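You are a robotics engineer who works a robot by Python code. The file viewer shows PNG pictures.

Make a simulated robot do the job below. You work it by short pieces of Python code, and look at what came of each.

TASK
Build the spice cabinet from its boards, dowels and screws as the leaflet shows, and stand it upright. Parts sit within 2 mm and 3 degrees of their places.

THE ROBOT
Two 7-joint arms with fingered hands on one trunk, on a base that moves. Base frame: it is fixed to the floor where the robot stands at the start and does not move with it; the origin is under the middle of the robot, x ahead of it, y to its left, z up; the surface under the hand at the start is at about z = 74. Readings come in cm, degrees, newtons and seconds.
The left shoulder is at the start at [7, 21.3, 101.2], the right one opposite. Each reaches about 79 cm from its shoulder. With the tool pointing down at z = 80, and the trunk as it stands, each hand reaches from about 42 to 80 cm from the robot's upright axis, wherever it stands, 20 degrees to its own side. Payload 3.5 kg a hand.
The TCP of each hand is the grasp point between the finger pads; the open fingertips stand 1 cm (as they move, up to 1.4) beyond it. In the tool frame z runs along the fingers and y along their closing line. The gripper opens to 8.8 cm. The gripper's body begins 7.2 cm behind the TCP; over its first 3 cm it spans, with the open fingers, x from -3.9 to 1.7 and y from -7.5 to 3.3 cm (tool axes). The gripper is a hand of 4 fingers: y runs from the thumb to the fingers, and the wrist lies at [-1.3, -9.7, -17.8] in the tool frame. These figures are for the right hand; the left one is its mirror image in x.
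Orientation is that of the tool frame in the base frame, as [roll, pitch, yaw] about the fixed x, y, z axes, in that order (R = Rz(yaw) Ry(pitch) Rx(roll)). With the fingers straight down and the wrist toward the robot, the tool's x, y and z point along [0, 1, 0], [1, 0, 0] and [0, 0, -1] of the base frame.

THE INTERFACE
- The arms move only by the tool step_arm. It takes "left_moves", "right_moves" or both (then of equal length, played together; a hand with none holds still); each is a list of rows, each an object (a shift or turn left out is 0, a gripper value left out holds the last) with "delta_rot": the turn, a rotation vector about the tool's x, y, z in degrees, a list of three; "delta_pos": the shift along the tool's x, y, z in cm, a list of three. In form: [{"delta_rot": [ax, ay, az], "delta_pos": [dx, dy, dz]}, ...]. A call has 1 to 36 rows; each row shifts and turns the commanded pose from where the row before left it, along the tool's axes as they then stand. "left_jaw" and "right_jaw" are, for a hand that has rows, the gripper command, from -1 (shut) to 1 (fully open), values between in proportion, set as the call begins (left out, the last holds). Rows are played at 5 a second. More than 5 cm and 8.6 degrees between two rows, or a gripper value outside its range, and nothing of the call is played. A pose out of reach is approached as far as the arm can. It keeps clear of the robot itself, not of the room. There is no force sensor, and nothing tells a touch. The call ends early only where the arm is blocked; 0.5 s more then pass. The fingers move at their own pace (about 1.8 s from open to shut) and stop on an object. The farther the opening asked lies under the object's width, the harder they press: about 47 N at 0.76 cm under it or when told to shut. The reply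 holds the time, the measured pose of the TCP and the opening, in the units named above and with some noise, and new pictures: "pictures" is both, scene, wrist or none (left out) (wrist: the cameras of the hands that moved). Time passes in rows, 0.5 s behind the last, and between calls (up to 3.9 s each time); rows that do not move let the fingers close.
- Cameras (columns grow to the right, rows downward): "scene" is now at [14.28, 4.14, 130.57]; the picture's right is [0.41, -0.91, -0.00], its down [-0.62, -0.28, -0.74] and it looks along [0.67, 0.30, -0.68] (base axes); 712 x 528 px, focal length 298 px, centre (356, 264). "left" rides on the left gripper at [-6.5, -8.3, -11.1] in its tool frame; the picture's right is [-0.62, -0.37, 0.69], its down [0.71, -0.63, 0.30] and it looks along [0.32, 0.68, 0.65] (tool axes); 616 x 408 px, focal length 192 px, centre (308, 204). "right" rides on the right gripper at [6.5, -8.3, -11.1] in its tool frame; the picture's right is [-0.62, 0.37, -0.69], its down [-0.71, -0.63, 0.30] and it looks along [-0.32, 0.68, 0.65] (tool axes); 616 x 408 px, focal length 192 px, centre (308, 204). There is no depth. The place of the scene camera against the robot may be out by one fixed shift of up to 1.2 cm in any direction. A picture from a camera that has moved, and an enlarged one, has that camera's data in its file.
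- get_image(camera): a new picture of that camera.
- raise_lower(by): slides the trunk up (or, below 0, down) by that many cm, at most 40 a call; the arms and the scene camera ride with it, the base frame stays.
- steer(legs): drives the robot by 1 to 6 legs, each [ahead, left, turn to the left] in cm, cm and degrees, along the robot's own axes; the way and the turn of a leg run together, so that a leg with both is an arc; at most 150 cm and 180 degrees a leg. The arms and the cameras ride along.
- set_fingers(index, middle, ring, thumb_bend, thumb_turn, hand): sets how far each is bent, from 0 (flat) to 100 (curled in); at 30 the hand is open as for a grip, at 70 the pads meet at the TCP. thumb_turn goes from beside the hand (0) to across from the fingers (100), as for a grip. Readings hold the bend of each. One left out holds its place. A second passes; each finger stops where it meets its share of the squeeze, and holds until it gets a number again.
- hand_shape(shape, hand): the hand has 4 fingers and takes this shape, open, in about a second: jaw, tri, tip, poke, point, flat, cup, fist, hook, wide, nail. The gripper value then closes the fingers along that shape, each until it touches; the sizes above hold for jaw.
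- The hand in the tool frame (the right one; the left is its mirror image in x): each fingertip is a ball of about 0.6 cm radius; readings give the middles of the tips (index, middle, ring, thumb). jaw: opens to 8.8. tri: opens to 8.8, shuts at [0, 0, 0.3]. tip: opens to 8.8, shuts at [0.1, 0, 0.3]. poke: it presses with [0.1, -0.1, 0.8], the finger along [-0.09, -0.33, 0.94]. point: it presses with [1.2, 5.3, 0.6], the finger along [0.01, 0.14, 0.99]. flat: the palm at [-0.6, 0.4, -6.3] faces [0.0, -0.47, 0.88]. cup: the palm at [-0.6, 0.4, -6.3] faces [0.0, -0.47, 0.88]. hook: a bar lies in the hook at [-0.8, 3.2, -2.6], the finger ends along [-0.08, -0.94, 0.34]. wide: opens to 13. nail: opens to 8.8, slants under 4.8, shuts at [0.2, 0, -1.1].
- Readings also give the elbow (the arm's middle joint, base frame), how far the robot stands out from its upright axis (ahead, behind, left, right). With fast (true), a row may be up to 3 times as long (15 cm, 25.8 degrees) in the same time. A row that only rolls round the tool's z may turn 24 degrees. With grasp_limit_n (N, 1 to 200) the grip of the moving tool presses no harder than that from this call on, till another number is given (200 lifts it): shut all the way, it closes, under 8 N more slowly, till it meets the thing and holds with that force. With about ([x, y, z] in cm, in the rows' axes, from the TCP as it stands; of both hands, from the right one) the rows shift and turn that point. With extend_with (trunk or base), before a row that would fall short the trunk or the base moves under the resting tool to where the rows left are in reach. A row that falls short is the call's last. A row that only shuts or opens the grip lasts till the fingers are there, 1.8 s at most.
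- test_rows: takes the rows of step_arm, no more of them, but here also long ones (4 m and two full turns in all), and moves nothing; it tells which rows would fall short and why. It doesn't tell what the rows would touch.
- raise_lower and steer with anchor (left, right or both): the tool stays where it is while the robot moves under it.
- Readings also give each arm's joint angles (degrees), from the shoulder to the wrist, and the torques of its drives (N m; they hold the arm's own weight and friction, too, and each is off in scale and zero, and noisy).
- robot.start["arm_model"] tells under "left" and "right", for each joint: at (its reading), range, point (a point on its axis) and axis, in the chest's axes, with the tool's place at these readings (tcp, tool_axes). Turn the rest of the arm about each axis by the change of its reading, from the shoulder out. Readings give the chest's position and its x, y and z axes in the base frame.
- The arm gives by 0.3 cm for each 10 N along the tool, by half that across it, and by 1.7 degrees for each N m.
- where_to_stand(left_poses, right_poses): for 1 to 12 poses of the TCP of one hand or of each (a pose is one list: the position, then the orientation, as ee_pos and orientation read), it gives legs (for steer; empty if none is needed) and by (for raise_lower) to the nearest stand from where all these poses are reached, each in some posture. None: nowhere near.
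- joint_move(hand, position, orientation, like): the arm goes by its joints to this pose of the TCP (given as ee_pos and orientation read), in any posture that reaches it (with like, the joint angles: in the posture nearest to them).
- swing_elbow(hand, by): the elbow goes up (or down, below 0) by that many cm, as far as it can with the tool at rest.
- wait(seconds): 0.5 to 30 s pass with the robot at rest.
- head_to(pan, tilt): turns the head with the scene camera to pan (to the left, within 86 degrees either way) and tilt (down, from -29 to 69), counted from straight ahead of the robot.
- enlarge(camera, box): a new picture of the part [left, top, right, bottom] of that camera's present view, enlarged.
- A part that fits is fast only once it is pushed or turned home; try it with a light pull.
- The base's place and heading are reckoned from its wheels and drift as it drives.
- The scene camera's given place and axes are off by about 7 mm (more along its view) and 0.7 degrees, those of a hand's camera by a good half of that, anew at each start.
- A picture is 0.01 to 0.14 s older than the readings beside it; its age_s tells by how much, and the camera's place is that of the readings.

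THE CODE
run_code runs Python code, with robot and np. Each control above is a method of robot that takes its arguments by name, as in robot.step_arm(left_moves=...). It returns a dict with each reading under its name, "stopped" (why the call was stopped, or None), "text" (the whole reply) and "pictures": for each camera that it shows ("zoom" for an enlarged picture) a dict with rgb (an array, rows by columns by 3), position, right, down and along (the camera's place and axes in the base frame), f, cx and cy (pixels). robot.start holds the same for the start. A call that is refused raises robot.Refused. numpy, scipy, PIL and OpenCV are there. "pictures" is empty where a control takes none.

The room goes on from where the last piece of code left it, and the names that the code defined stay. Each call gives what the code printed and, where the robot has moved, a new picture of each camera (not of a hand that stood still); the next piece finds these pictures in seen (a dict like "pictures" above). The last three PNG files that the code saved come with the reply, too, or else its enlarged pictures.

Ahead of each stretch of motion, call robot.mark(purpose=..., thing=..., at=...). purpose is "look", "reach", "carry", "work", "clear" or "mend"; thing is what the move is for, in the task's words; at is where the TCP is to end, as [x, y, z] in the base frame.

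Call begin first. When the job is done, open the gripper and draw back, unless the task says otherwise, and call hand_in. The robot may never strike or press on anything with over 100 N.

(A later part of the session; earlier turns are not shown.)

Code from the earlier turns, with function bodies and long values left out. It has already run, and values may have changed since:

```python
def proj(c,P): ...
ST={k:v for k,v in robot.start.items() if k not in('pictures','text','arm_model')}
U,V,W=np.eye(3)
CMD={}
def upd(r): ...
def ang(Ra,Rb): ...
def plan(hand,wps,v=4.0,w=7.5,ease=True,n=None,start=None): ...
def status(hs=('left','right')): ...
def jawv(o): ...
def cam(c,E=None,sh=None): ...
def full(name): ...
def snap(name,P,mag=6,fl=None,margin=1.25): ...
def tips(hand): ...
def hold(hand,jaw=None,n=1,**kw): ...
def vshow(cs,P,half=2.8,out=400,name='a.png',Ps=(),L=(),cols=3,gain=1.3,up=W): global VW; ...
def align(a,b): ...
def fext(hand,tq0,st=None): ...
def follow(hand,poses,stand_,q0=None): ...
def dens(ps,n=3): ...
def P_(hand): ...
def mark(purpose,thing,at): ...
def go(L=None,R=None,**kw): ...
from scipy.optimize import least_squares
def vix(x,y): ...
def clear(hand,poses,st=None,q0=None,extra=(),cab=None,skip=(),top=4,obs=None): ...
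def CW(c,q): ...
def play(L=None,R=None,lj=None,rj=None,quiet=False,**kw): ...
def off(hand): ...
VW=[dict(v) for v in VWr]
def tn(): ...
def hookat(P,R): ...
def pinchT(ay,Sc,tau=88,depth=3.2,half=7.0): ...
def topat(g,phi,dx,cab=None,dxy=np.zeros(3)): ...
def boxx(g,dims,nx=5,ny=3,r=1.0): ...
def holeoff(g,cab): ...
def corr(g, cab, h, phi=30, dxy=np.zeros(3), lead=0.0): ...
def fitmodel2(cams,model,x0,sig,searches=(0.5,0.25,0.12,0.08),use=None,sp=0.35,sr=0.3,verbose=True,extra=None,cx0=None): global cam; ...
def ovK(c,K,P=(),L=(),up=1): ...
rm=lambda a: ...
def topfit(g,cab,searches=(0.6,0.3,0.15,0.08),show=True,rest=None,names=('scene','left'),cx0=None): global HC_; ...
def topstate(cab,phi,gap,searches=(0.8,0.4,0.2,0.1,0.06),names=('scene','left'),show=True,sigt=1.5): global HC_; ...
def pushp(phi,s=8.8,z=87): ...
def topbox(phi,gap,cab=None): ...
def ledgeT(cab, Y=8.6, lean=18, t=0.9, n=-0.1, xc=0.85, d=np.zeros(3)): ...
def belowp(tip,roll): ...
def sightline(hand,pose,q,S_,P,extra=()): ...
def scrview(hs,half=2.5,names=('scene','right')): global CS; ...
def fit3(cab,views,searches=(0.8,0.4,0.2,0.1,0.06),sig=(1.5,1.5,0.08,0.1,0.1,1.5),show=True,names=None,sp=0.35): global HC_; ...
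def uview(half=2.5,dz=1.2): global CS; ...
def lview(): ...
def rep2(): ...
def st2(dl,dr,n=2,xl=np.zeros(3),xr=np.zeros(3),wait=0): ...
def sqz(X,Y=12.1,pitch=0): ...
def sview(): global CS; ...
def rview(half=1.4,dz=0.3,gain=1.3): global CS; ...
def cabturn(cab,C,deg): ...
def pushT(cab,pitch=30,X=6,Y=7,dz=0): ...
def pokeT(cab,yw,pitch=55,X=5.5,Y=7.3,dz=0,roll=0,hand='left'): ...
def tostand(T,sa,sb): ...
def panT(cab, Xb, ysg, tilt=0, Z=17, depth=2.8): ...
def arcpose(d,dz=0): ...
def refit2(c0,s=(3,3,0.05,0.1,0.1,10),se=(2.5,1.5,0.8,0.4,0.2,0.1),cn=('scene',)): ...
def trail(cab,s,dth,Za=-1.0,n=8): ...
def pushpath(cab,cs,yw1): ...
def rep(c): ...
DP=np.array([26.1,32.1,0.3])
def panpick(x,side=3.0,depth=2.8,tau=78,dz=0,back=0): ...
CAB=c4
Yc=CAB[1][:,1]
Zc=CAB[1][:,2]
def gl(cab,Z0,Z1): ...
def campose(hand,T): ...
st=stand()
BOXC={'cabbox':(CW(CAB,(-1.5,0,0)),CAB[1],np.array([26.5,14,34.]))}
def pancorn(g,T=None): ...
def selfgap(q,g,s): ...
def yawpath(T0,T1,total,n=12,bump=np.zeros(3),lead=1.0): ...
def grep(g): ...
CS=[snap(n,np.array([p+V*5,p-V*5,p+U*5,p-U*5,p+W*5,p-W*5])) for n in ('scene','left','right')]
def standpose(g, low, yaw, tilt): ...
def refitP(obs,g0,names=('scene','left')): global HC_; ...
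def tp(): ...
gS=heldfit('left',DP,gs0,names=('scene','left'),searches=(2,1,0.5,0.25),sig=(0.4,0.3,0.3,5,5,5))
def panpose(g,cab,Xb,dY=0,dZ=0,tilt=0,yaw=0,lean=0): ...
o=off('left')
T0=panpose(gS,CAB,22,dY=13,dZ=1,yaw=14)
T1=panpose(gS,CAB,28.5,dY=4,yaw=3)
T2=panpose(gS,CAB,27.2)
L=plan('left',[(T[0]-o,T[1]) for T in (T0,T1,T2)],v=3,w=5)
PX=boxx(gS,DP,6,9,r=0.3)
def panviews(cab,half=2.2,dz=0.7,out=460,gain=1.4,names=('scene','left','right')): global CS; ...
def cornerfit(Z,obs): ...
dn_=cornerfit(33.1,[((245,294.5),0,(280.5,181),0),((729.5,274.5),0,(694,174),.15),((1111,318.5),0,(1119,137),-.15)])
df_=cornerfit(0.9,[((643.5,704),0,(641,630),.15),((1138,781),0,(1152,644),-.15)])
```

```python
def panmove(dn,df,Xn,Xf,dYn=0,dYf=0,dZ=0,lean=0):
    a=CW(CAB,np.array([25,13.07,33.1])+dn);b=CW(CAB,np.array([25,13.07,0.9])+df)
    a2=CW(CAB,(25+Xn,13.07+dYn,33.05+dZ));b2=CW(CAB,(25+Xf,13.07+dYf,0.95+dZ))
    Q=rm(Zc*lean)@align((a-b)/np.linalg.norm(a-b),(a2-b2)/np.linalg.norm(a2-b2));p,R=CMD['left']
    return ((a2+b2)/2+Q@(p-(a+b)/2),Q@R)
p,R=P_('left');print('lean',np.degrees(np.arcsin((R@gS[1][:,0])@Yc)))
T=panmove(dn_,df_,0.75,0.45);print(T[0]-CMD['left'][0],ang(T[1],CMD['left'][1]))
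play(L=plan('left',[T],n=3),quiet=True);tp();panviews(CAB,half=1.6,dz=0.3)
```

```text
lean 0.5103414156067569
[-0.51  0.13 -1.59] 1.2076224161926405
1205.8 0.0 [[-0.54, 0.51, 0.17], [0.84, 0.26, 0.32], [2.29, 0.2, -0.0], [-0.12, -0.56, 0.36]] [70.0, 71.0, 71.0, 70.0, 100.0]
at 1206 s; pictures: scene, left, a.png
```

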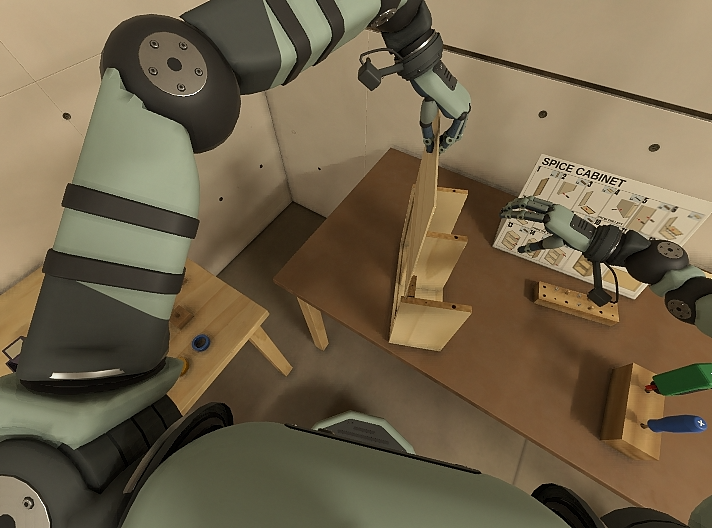

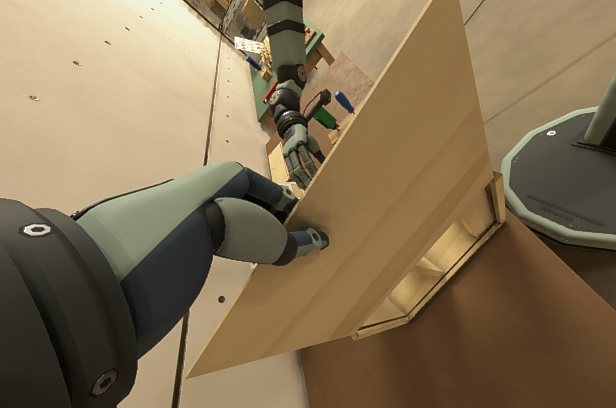

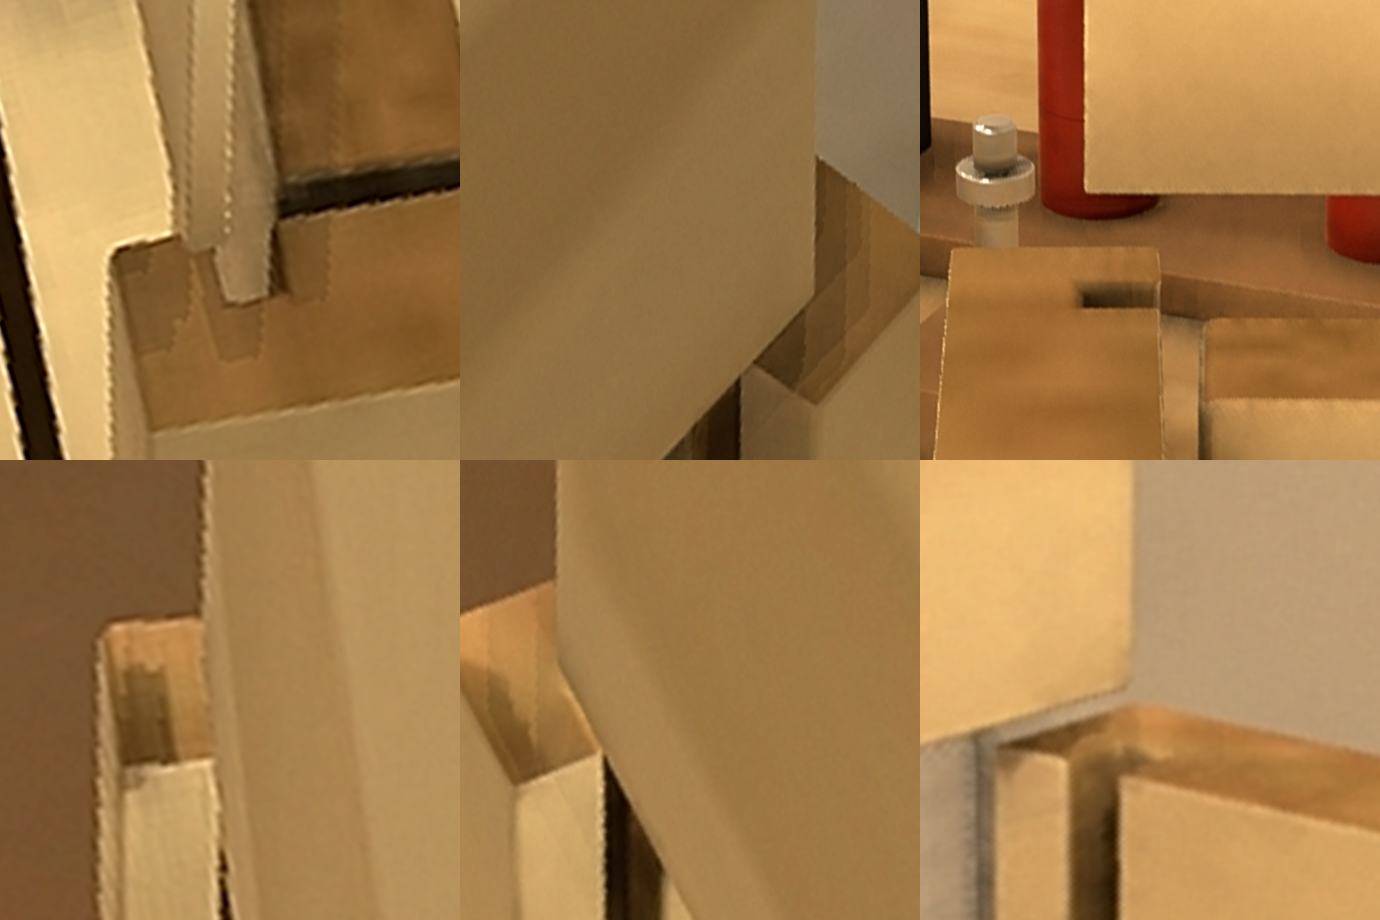

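```python
def cornerfit(Z,obs,prior=None):
    G=CW(CAB,(25,13.07,Z))
    def res(d):
        r=[]
        for g,gY,p_,pY in obs:
            gY,gZ=gY if isinstance(gY,tuple) else (gY,0)
            k=cam(VW[vix(*g)]);s=k['f']/np.linalg.norm(G-k['position']);q=proj(k,np.array([G+Yc*gY+Zc*gZ,G+CAB[1]@d+Yc*pY]));r+=list(((q[1]-q[0])-(np.array(p_,float)-g))/s)
        return np.array(r)
    so=least_squares(res,np.zeros(3));print('Z',Z,'corner - groove bottom (X,Y,Z)',so.x.round(2),'res',so.fun.round(2));return so.x
dn_=cornerfit(33.1,[((256,299),0,(208,247),0),((742,364),(.25,-.6),(813,297),.15),((1083,295),0,(1086,192),-.15)])
df_=cornerfit(0.9,[((603,748),(.25,.6),(559,660),.15),((1121,777),(-.25,.6),(1131,686),-.15),((213,760),(.25,.6),(204,690),.15)][:2])
status(('left',))
```

```text
Z 33.1 corner - groove bottom (X,Y,Z) [ 0.7   0.33 -0.08] res [-0.    0.02  0.02 -0.04  0.06  0.  ]
Z 0.9 corner - groove bottom (X,Y,Z) [0.51 0.22 0.12] res [-0.    0.01  0.01 -0.  ]
left at [ 69.76  47.25 124.14] dev [ 0.45  0.18 -0.39] rot [0.2 0.2 0.7] open 0.0 q [124, 2, 54, 50, 32, -70, -100]
at 1206 s; pictures: none, as the robot has not moved
```

```python
T=panmove(dn_,df_,0.42,0.22);print(CAB[1].T@(T[0]-CMD['left'][0]),ang(T[1],CMD['left'][1]))
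play(L=plan('left',[T],n=2),quiet=True);panviews(CAB,half=1.6,dz=0.1);status(('left',))
```

```text
[-0.28 -0.27 -0.02] 0.19592552204247854
left at [ 70.07  46.94 123.74] dev [ 0.62  0.11 -0.51] rot [0.2 0.5 0.7] open 0.0 q [124, 2, 54, 50, 32, -70, -100]
at 1207 s; pictures: scene, left, a.png
```

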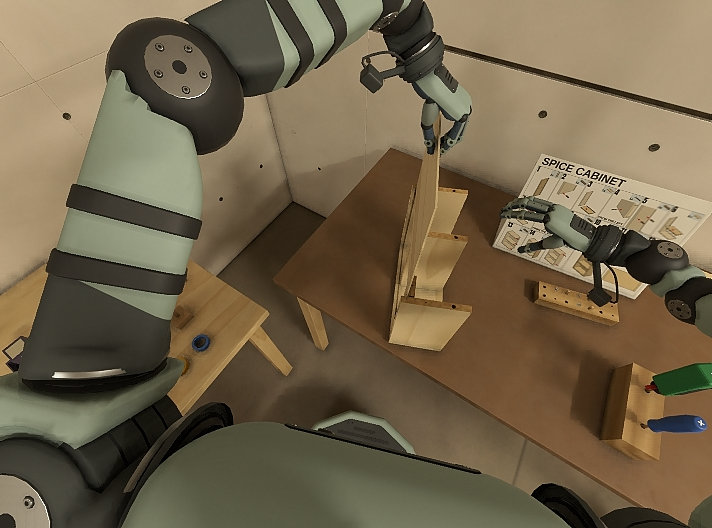

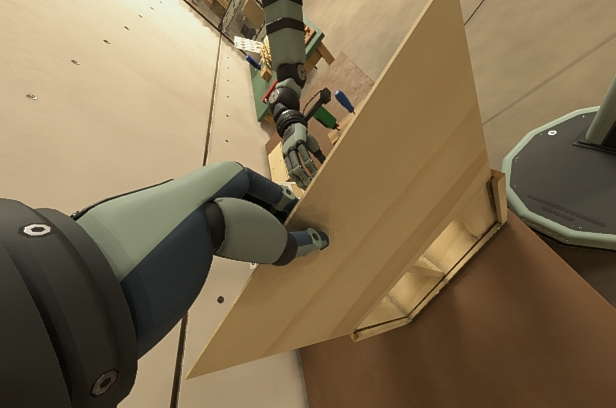

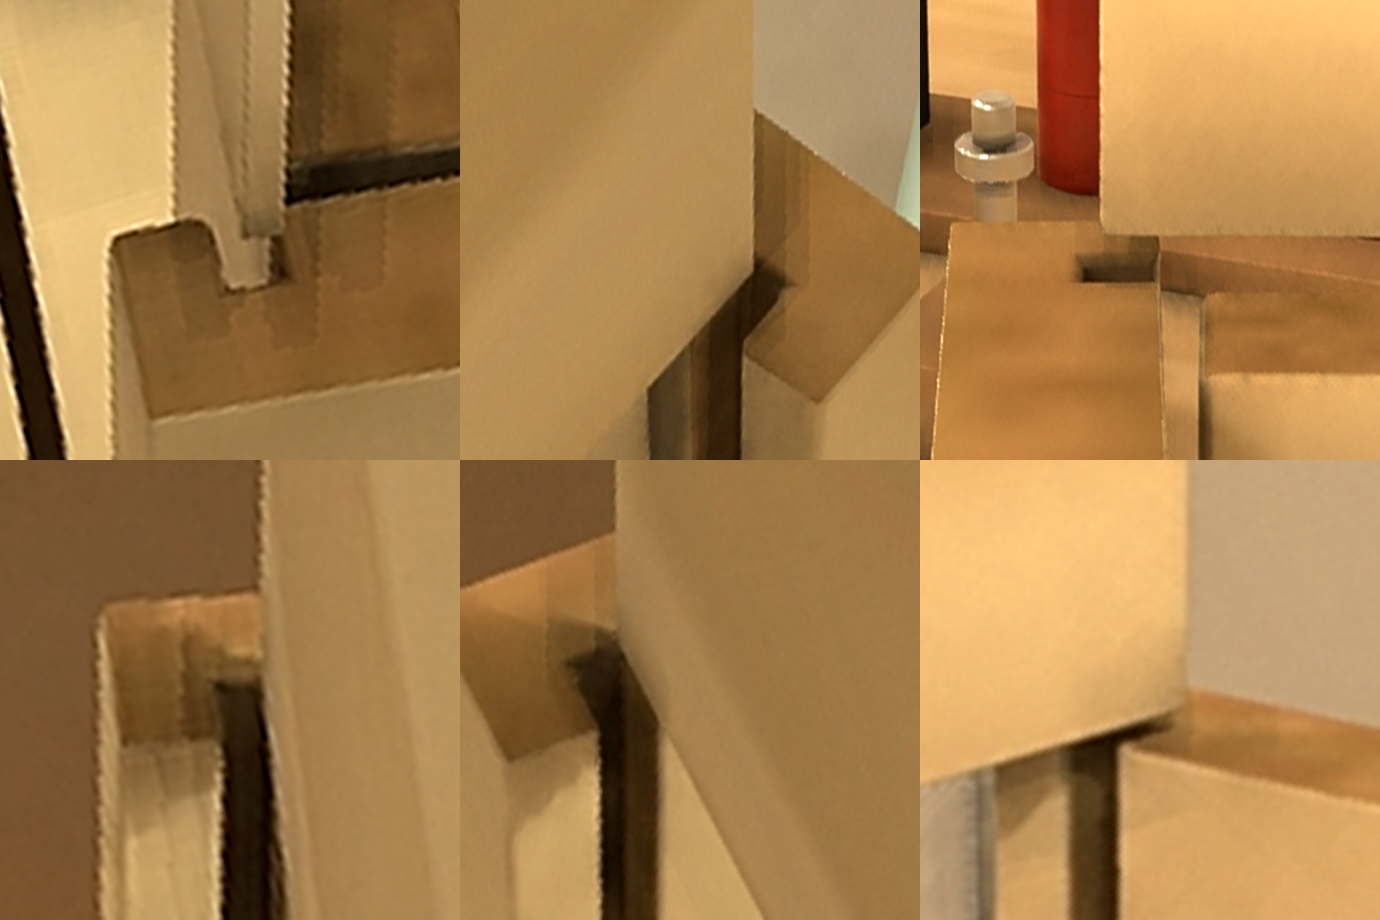

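```python
dn_=cornerfit(33.1,[((256,286),0,(263,236),0),((745,348),(.25,-.6),(753,274),.15),((1081,268),0,(1104,233),-.15)])
df_=cornerfit(0.9,[((598,730),(.25,.6),(620,645),.15),((1121,752),(-.25,.6),(1186,705),-.15)])
print(np.round(ST['left_joint angles'],2),ST['left_orientation'],ST['left_ee_pos'])
```

```text
Z 33.1 corner - groove bottom (X,Y,Z) [ 0.35 -0.1  -0.2 ] res [ 0.01 -0.01  0.04 -0.02  0.04  0.01]
Z 0.9 corner - groove bottom (X,Y,Z) [ 0.26 -0.28  0.15] res [ 0.01 -0.03 -0.02  0.01]
[123.7   1.9  54.5  49.9  31.7 -70.1 -99.5] [-179.3, 0.1, 33.2] [50.27, 69.5, 123.74]
at 1207 s; pictures: none, as the robot has not moved
```

```python
T=panmove(dn_,df_*[1,1,0]+[0,0,0.0],0.28,0.16,dYn=-0.03,dYf=-0.09,dZ=-0.03);print(CAB[1].T@(T[0]-CMD['left'][0]),ang(T[1],CMD['left'][1]))
play(L=plan('left',[T],n=2),quiet=True);panviews(CAB,half=1.6,dz=0.1);status(('left',))
```

```text
[-0.08  0.13  0.05] 0.21499951894682276
left at [ 69.81  47.02 123.67] dev [ 0.45  0.09 -0.49] rot [0.3 0.4 0.9] open 0.0 q [124, 2, 55, 51, 32, -70, -99]
at 1207 s; pictures: scene, a.png
```

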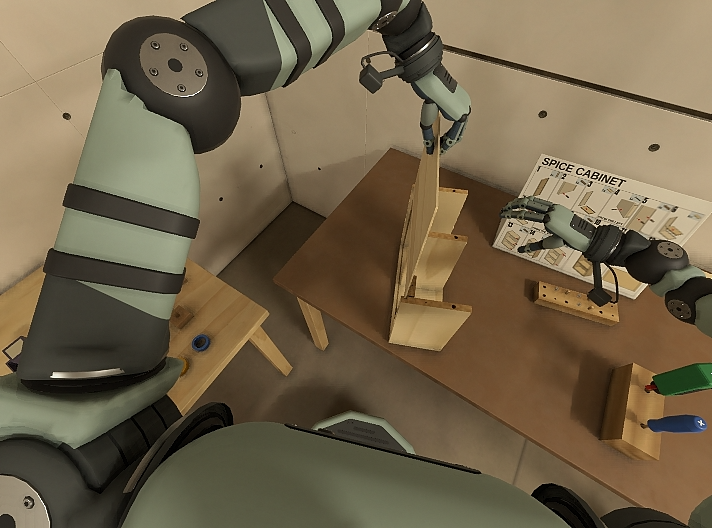

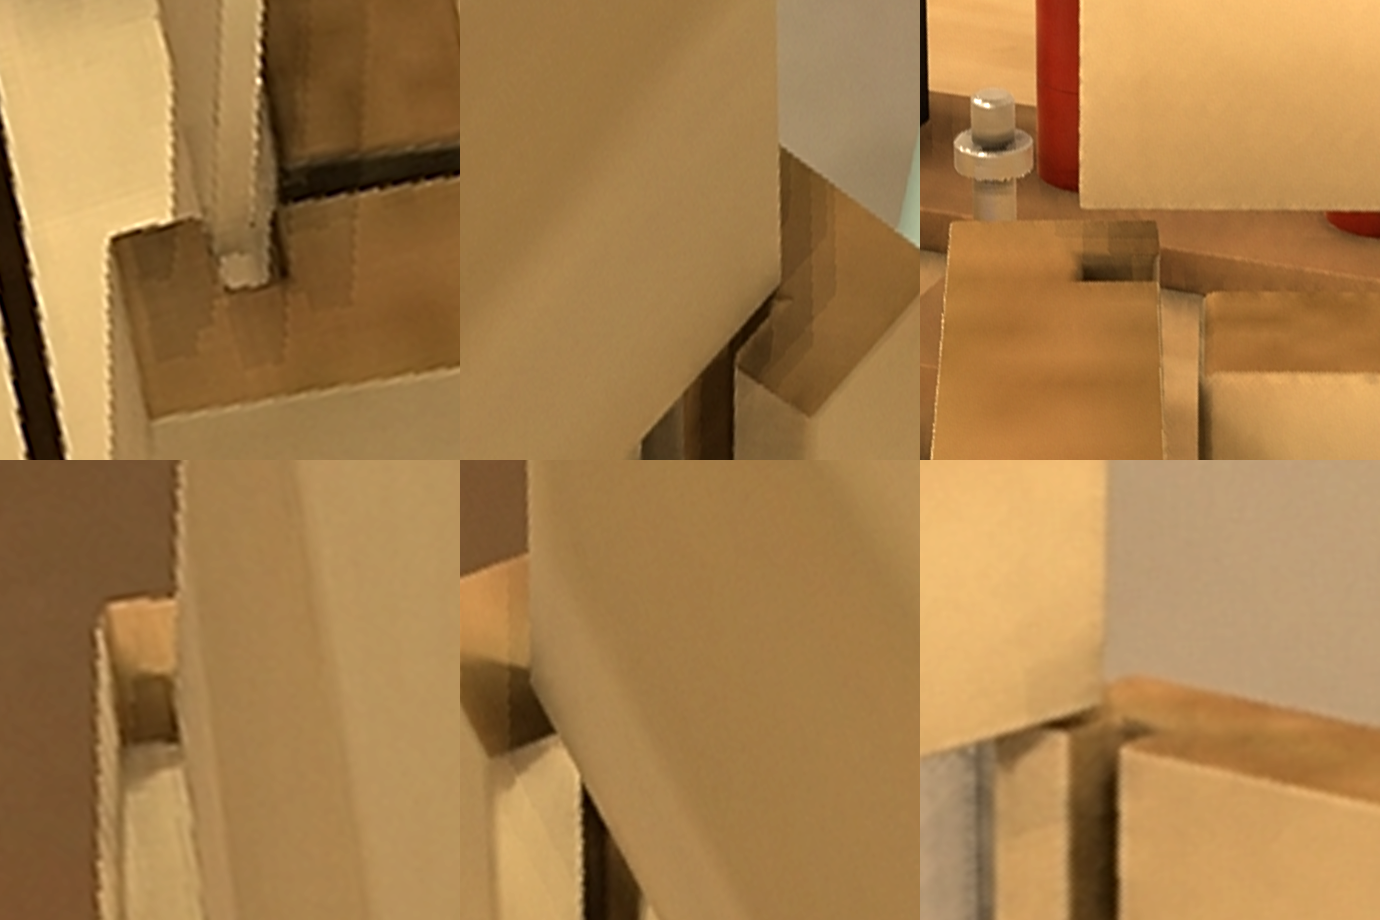

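```python
upd(robot.wait(seconds=1.2));panviews(CAB,half=1.6,dz=0.1);status(('left',));tp()
```

```text
left at [ 69.8   47.01 123.67] dev [ 0.45  0.08 -0.49] rot [0.3 0.4 0.8] open 0.0 q [124, 2, 55, 51, 32, -70, -99]
1208.3 0.0 [[-0.54, 0.51, 0.17], [0.84, 0.26, 0.32], [2.34, 0.11, -0.04], [-0.04, -0.62, 0.33]] [70.0, 71.0, 71.0, 70.0, 100.0]
at 1208 s; pictures: scene, a.png
```

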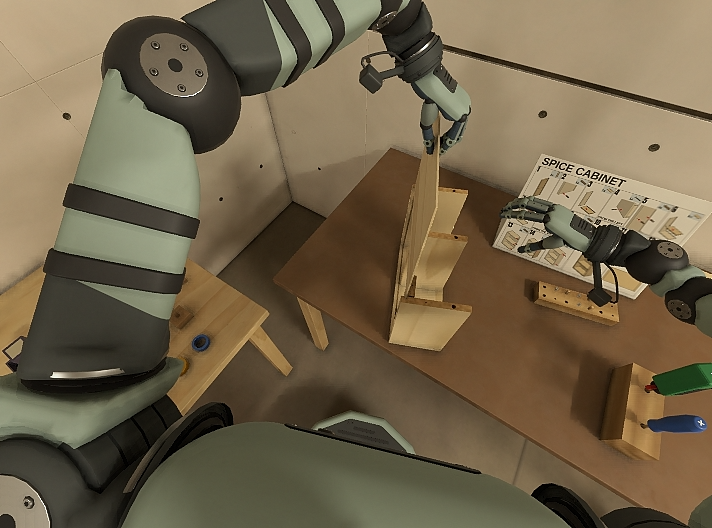

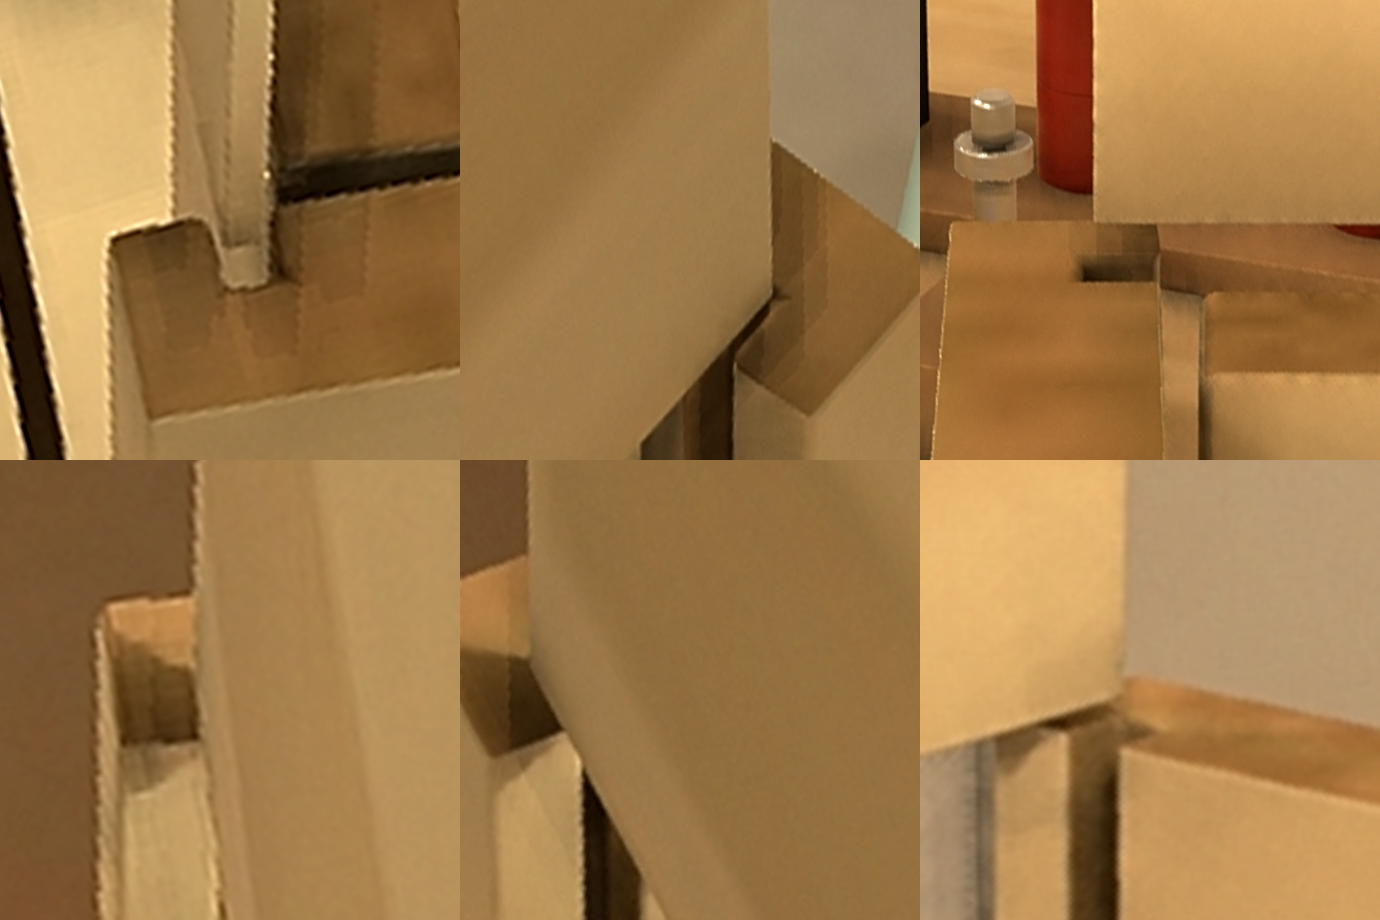

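```python
dn_=cornerfit(33.1,[((256,286),0,(247,243),0),((737,358),(.25,-.6),(773,291),.15),((1081,268),0,(1095,221),-.15)])
df_=cornerfit(0.9,[((581,733),(.25,.6),(531,665),.15),((1121,750),(-.25,.6),(1124,692),-.15)])
T=panmove(dn_,df_,dn_[0]-0.05,df_[0]-0.05,dYn=dn_[1]*0.2,dYf=df_[1]*0.2,dZ=0);print(CAB[1].T@(T[0]-CMD['left'][0]),ang(T[1],CMD['left'][1]))
L=plan('left',[T],n=3);play(L=L+L[-1:]*4,quiet=True);panviews(CAB,half=1.6,dz=0.1);status(('left',))
```

```text
Z 33.1 corner - groove bottom (X,Y,Z) [ 0.38  0.05 -0.14] res [-0.01  0.01  0.01 -0.04  0.04  0.01]
Z 0.9 corner - groove bottom (X,Y,Z) [0.27 0.27 0.12] res [-0.    0.02  0.02 -0.01]
[-0.05 -0.12  0.01] 0.307258517027344
left at [ 69.83  47.04 123.54] dev [ 0.43  0.23 -0.57] rot [0.4 0.5 0.6] open 0.0 q [124, 2, 54, 50, 32, -70, -99]
at 1210 s; pictures: scene, a.png
```

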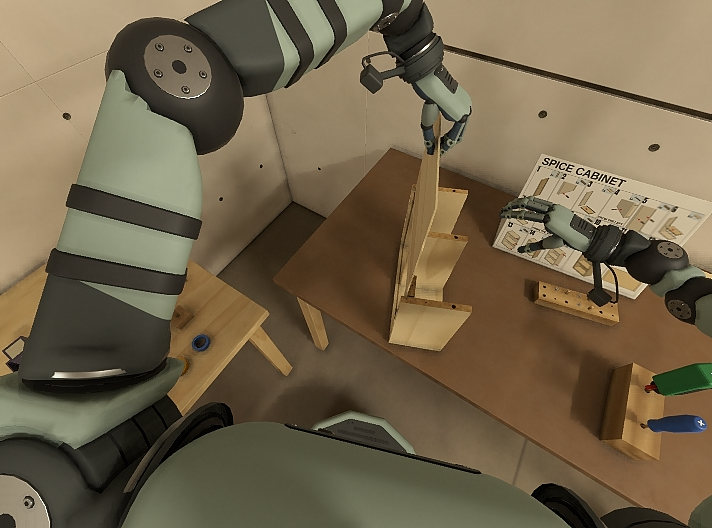

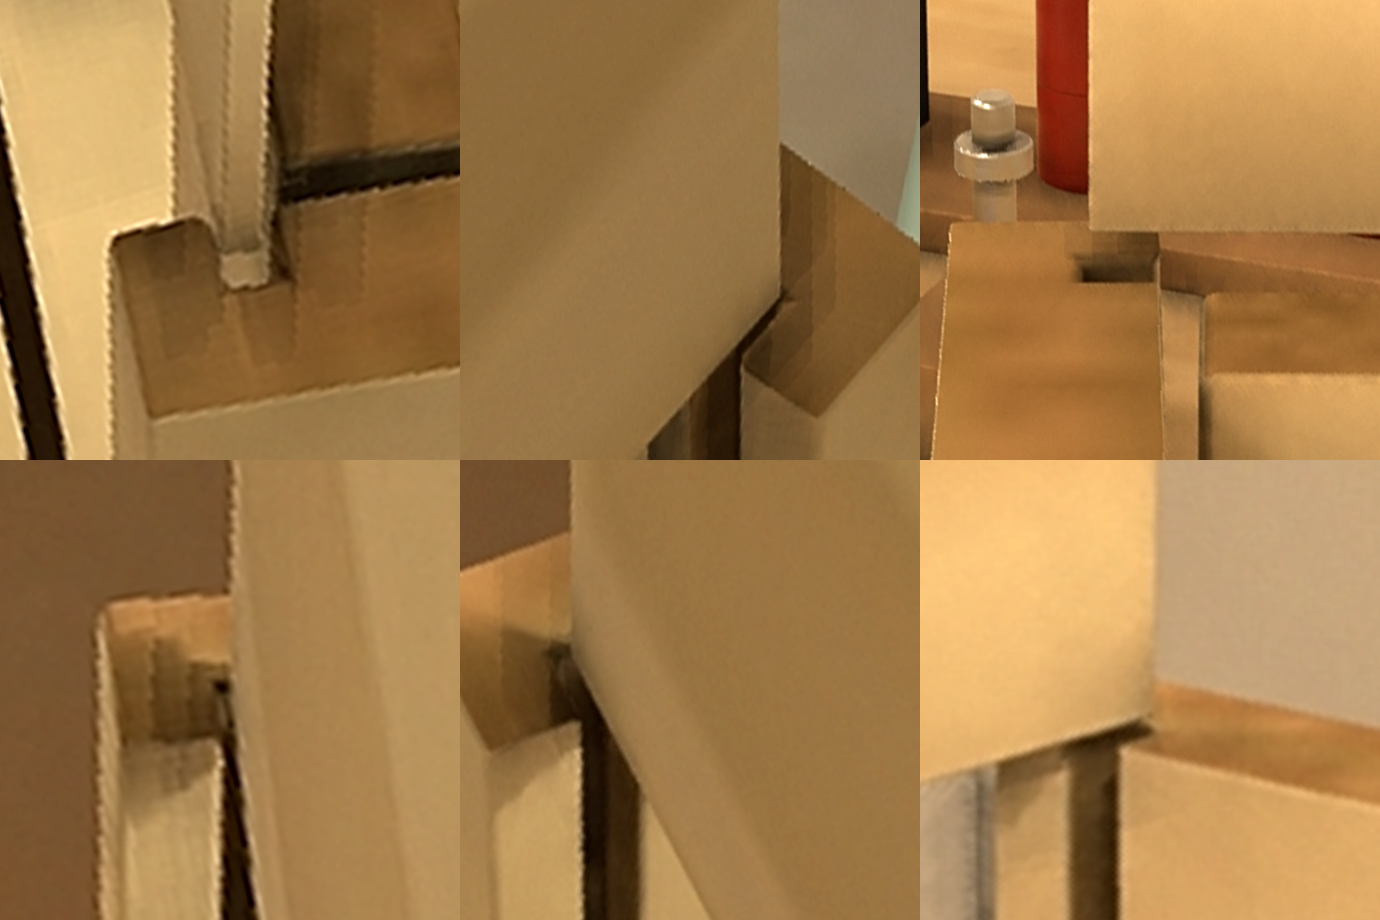

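```python
dn_=cornerfit(33.1,[((256,286),0,(245,251),0),((744,360),(.25,-.6),(781,293),.15),((1081,268),0,(1090,229),-.15)])
df_=cornerfit(0.9,[((581,719),(.25,.6),(572,640),.15),((1121,750),(-.25,.6),(1156,716),-.15)])
tq=np.array(ST['left_joint torques']);L=plan('left',[CMD['left'][0]-W*0.75],n=3,ease=False);play(L=L,quiet=True);print(fext('left',tq).round(1));panviews(CAB,half=1.6,dz=0.0);status(('left',))
```

```text
Z 33.1 corner - groove bottom (X,Y,Z) [ 0.32  0.06 -0.11] res [-0.    0.01  0.02 -0.03  0.05  0.01]
Z 0.9 corner - groove bottom (X,Y,Z) [ 0.16 -0.04  0.11] res [-0.01  0.04  0.03 -0.02]
[ 0.  -0.1  0.1]
left at [ 69.75  46.94 122.81] dev [ 0.35  0.13 -0.55] rot [0.3 0.5 0.6] open 0.0 q [123, 3, 55, 52, 32, -69, -100]
at 1211 s; pictures: scene, left, a.png
```

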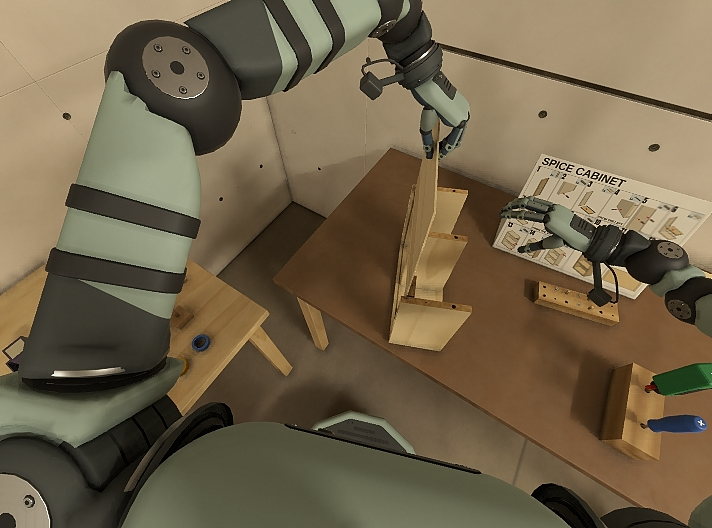

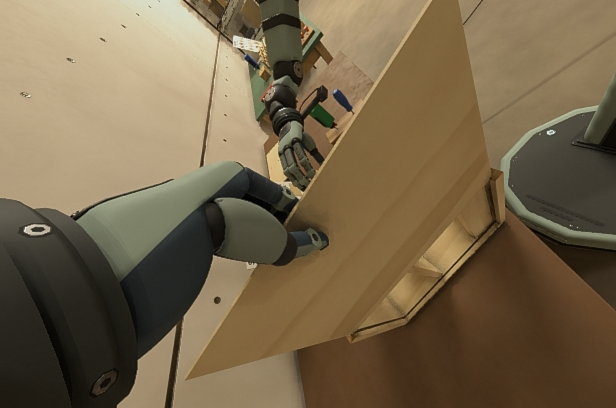

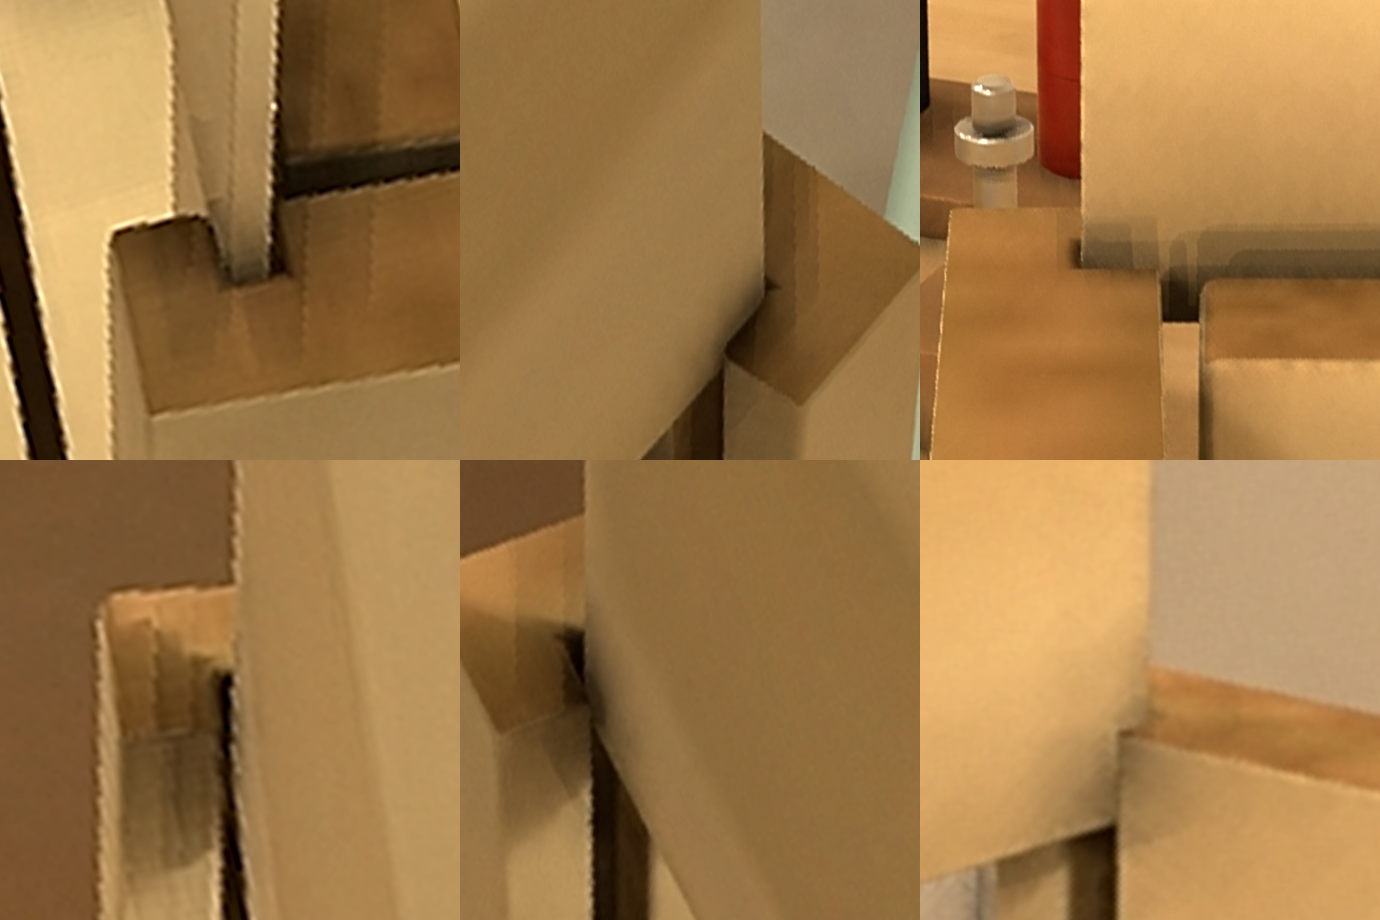

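```python
mark('work','back panel',CMD['left'][0]-W*20.3)
for dz in (4.5,7.5):
    L=plan('left',[CMD['left'][0]-W*dz],v=1.6);play(L=L,quiet=True);F=fext('left',tq);print(F.round(1),(CAB[1].T@(P_('left')[0]-CAB[0])).round(2));tp()
    if abs(F).max()>5: break
panviews(CAB,half=2.0,dz=0.0)
```

```text
[-0.   1.3 -0.2] [42.71 12.89 17.17]
1212.3 0.0 [[-0.54, 0.51, 0.17], [0.84, 0.26, 0.32], [2.34, 0.11, -0.04], [-0.04, -0.62, 0.33]] [70.0, 71.0, 71.0, 70.0, 100.0]
[-1.   3.3 -0.4] [35.18 12.92 17.14]
1214.2 0.0 [[-0.54, 0.51, 0.17], [0.84, 0.26, 0.32], [2.37, 0.19, -0.01], [-0.04, -0.62, 0.33]] [70.0, 71.0, 71.0, 70.0, 100.0]
at 1214 s; pictures: scene, left, a.png
```

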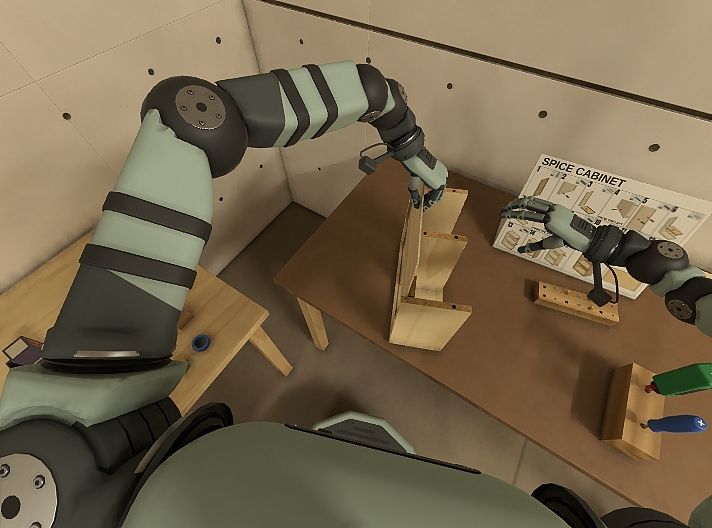

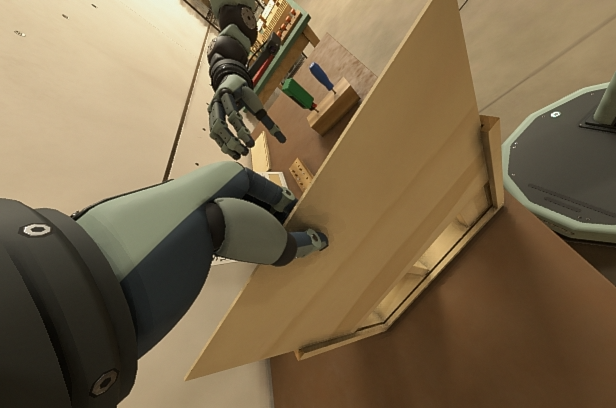

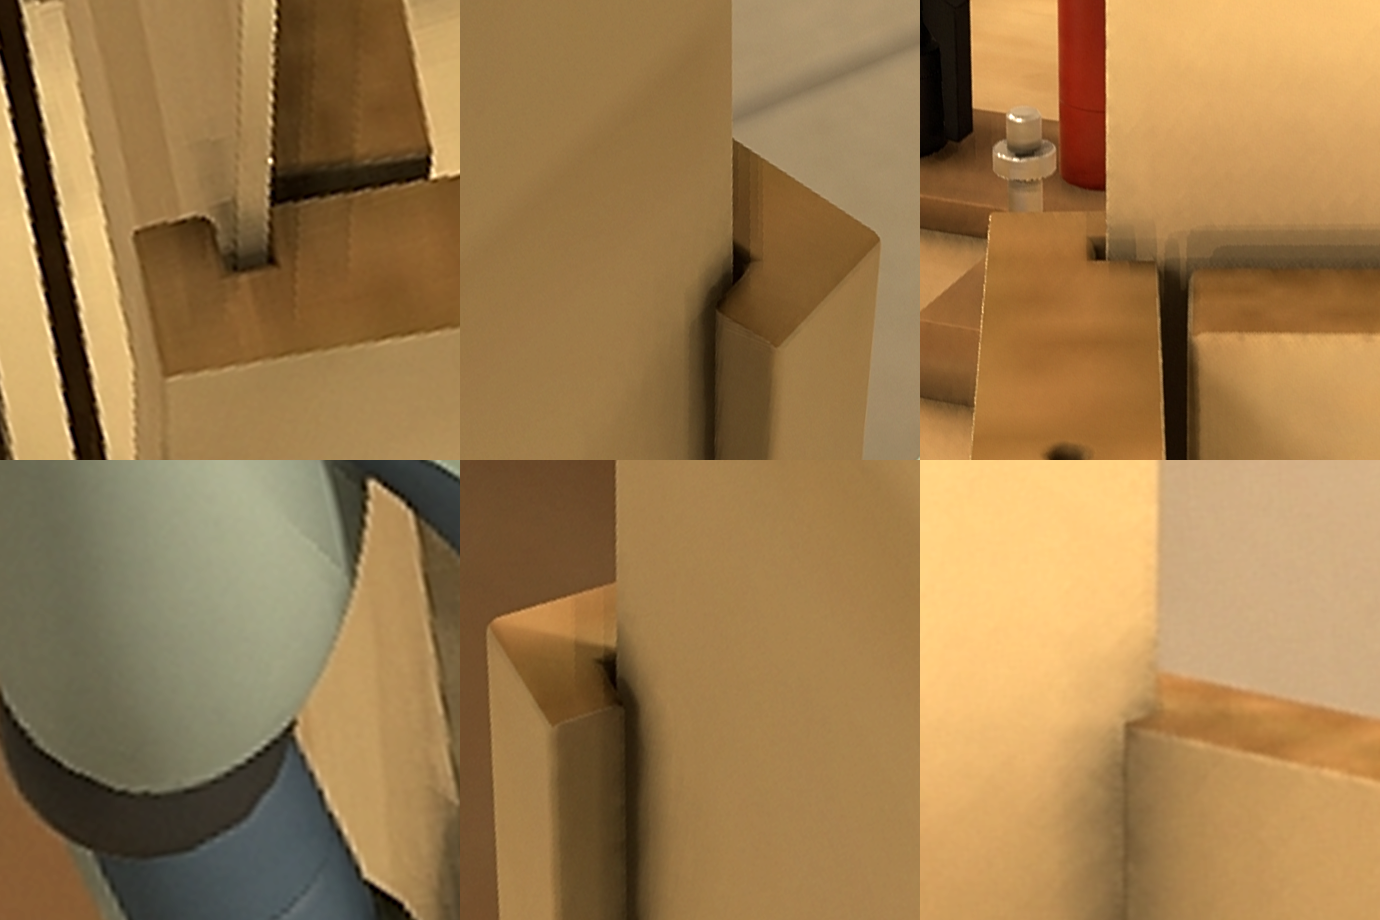

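```python
L=plan('left',[CMD['left'][0]-W*8.6],v=1.8);play(L=L,quiet=True);F=fext('left',tq);print(F.round(1),(CAB[1].T@(P_('left')[0]-CAB[0])).round(2),[(CAB[1].T@(t-CAB[0])).round(1).tolist() for t in tips('left')])
hold('left',jawv(0.06),n=4,grasp_limit_n=1,quiet=True);tp()
panviews(CAB,half=3.0,dz=1.0)
```

```text
[-0.4  3.8 -1.1] [26.47 13.04 17.28] [[26.3, 12.6, 17.9], [26.2, 12.6, 16.5], [26.5, 12.4, 15.0], [26.1, 13.7, 17.2]]
1217.3 0.04 [[-0.45, 0.61, 0.33], [0.89, 0.36, 0.29], [2.38, 0.09, 0.04], [0.04, -0.82, 0.28]] [70.0, 71.0, 71.0, 70.0, 100.0]
at 1217 s; pictures: scene, left, a.png
```

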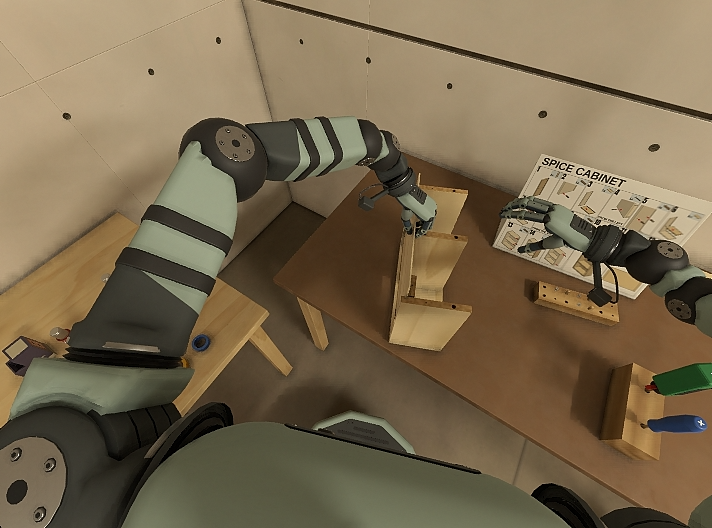

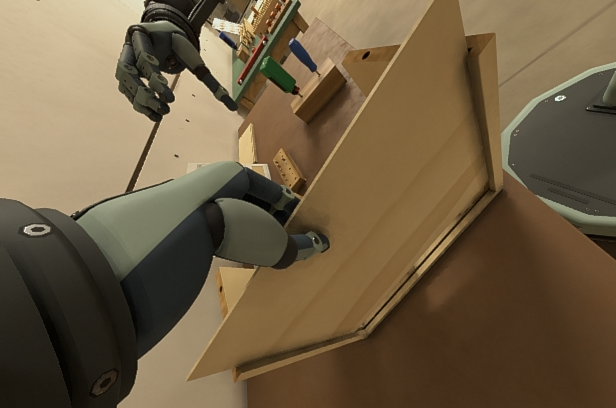

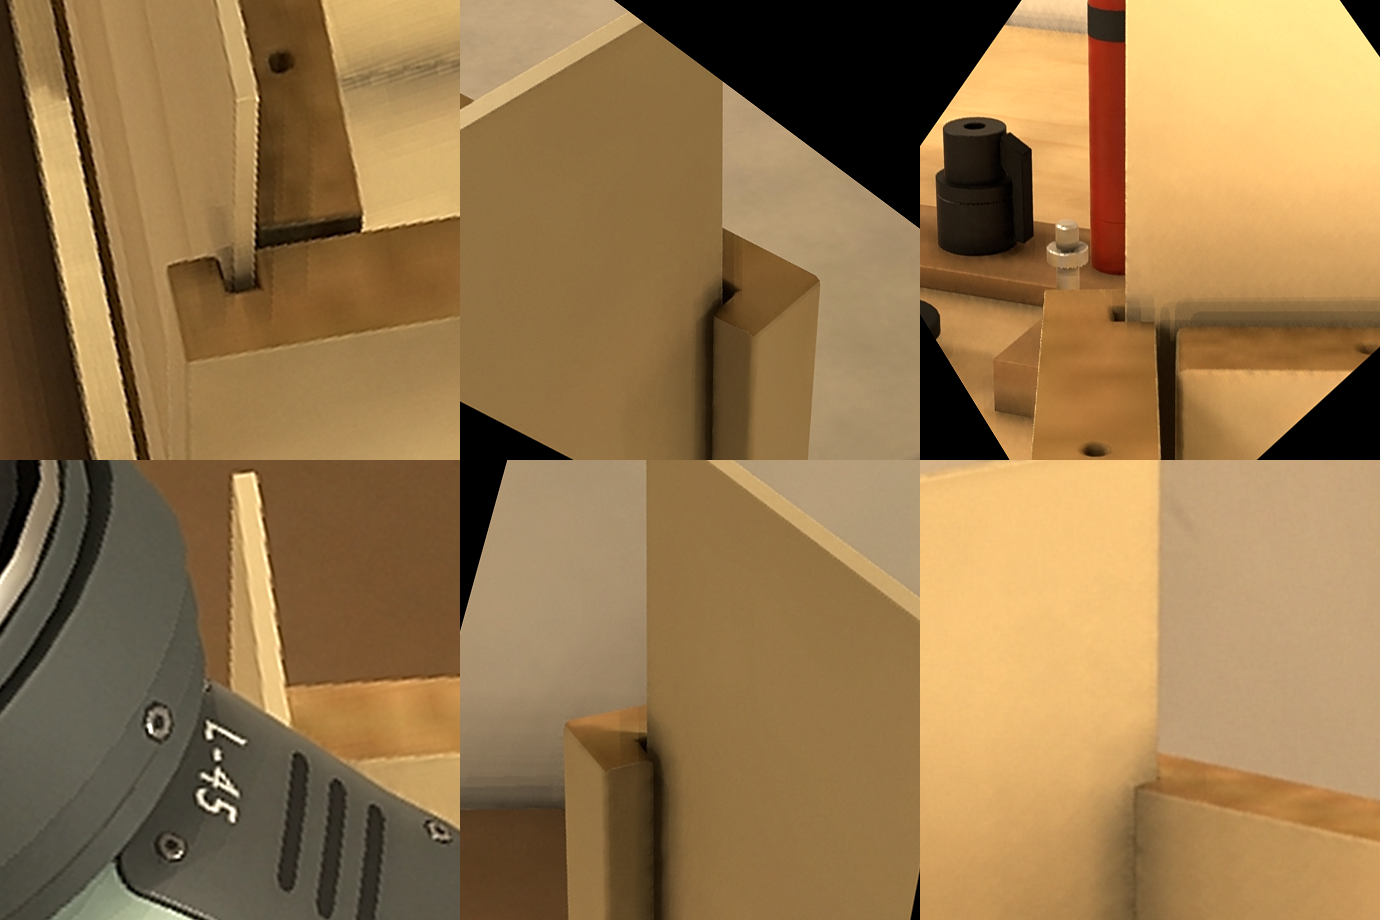

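```python
hold('left',jawv(0.9),n=2,grasp_limit_n=200,quiet=True);tp()
panviews(CAB,half=2.0,dz=0.3)
```

```text
1218.4 0.79 [[-0.51, 1.09, 0.34], [0.97, 1.04, 0.36], [2.39, 1.04, -0.0], [-0.02, -1.11, 0.28]] [66.0, 66.0, 66.0, 68.0, 100.0]
at 1218 s; pictures: scene, left, a.png
```

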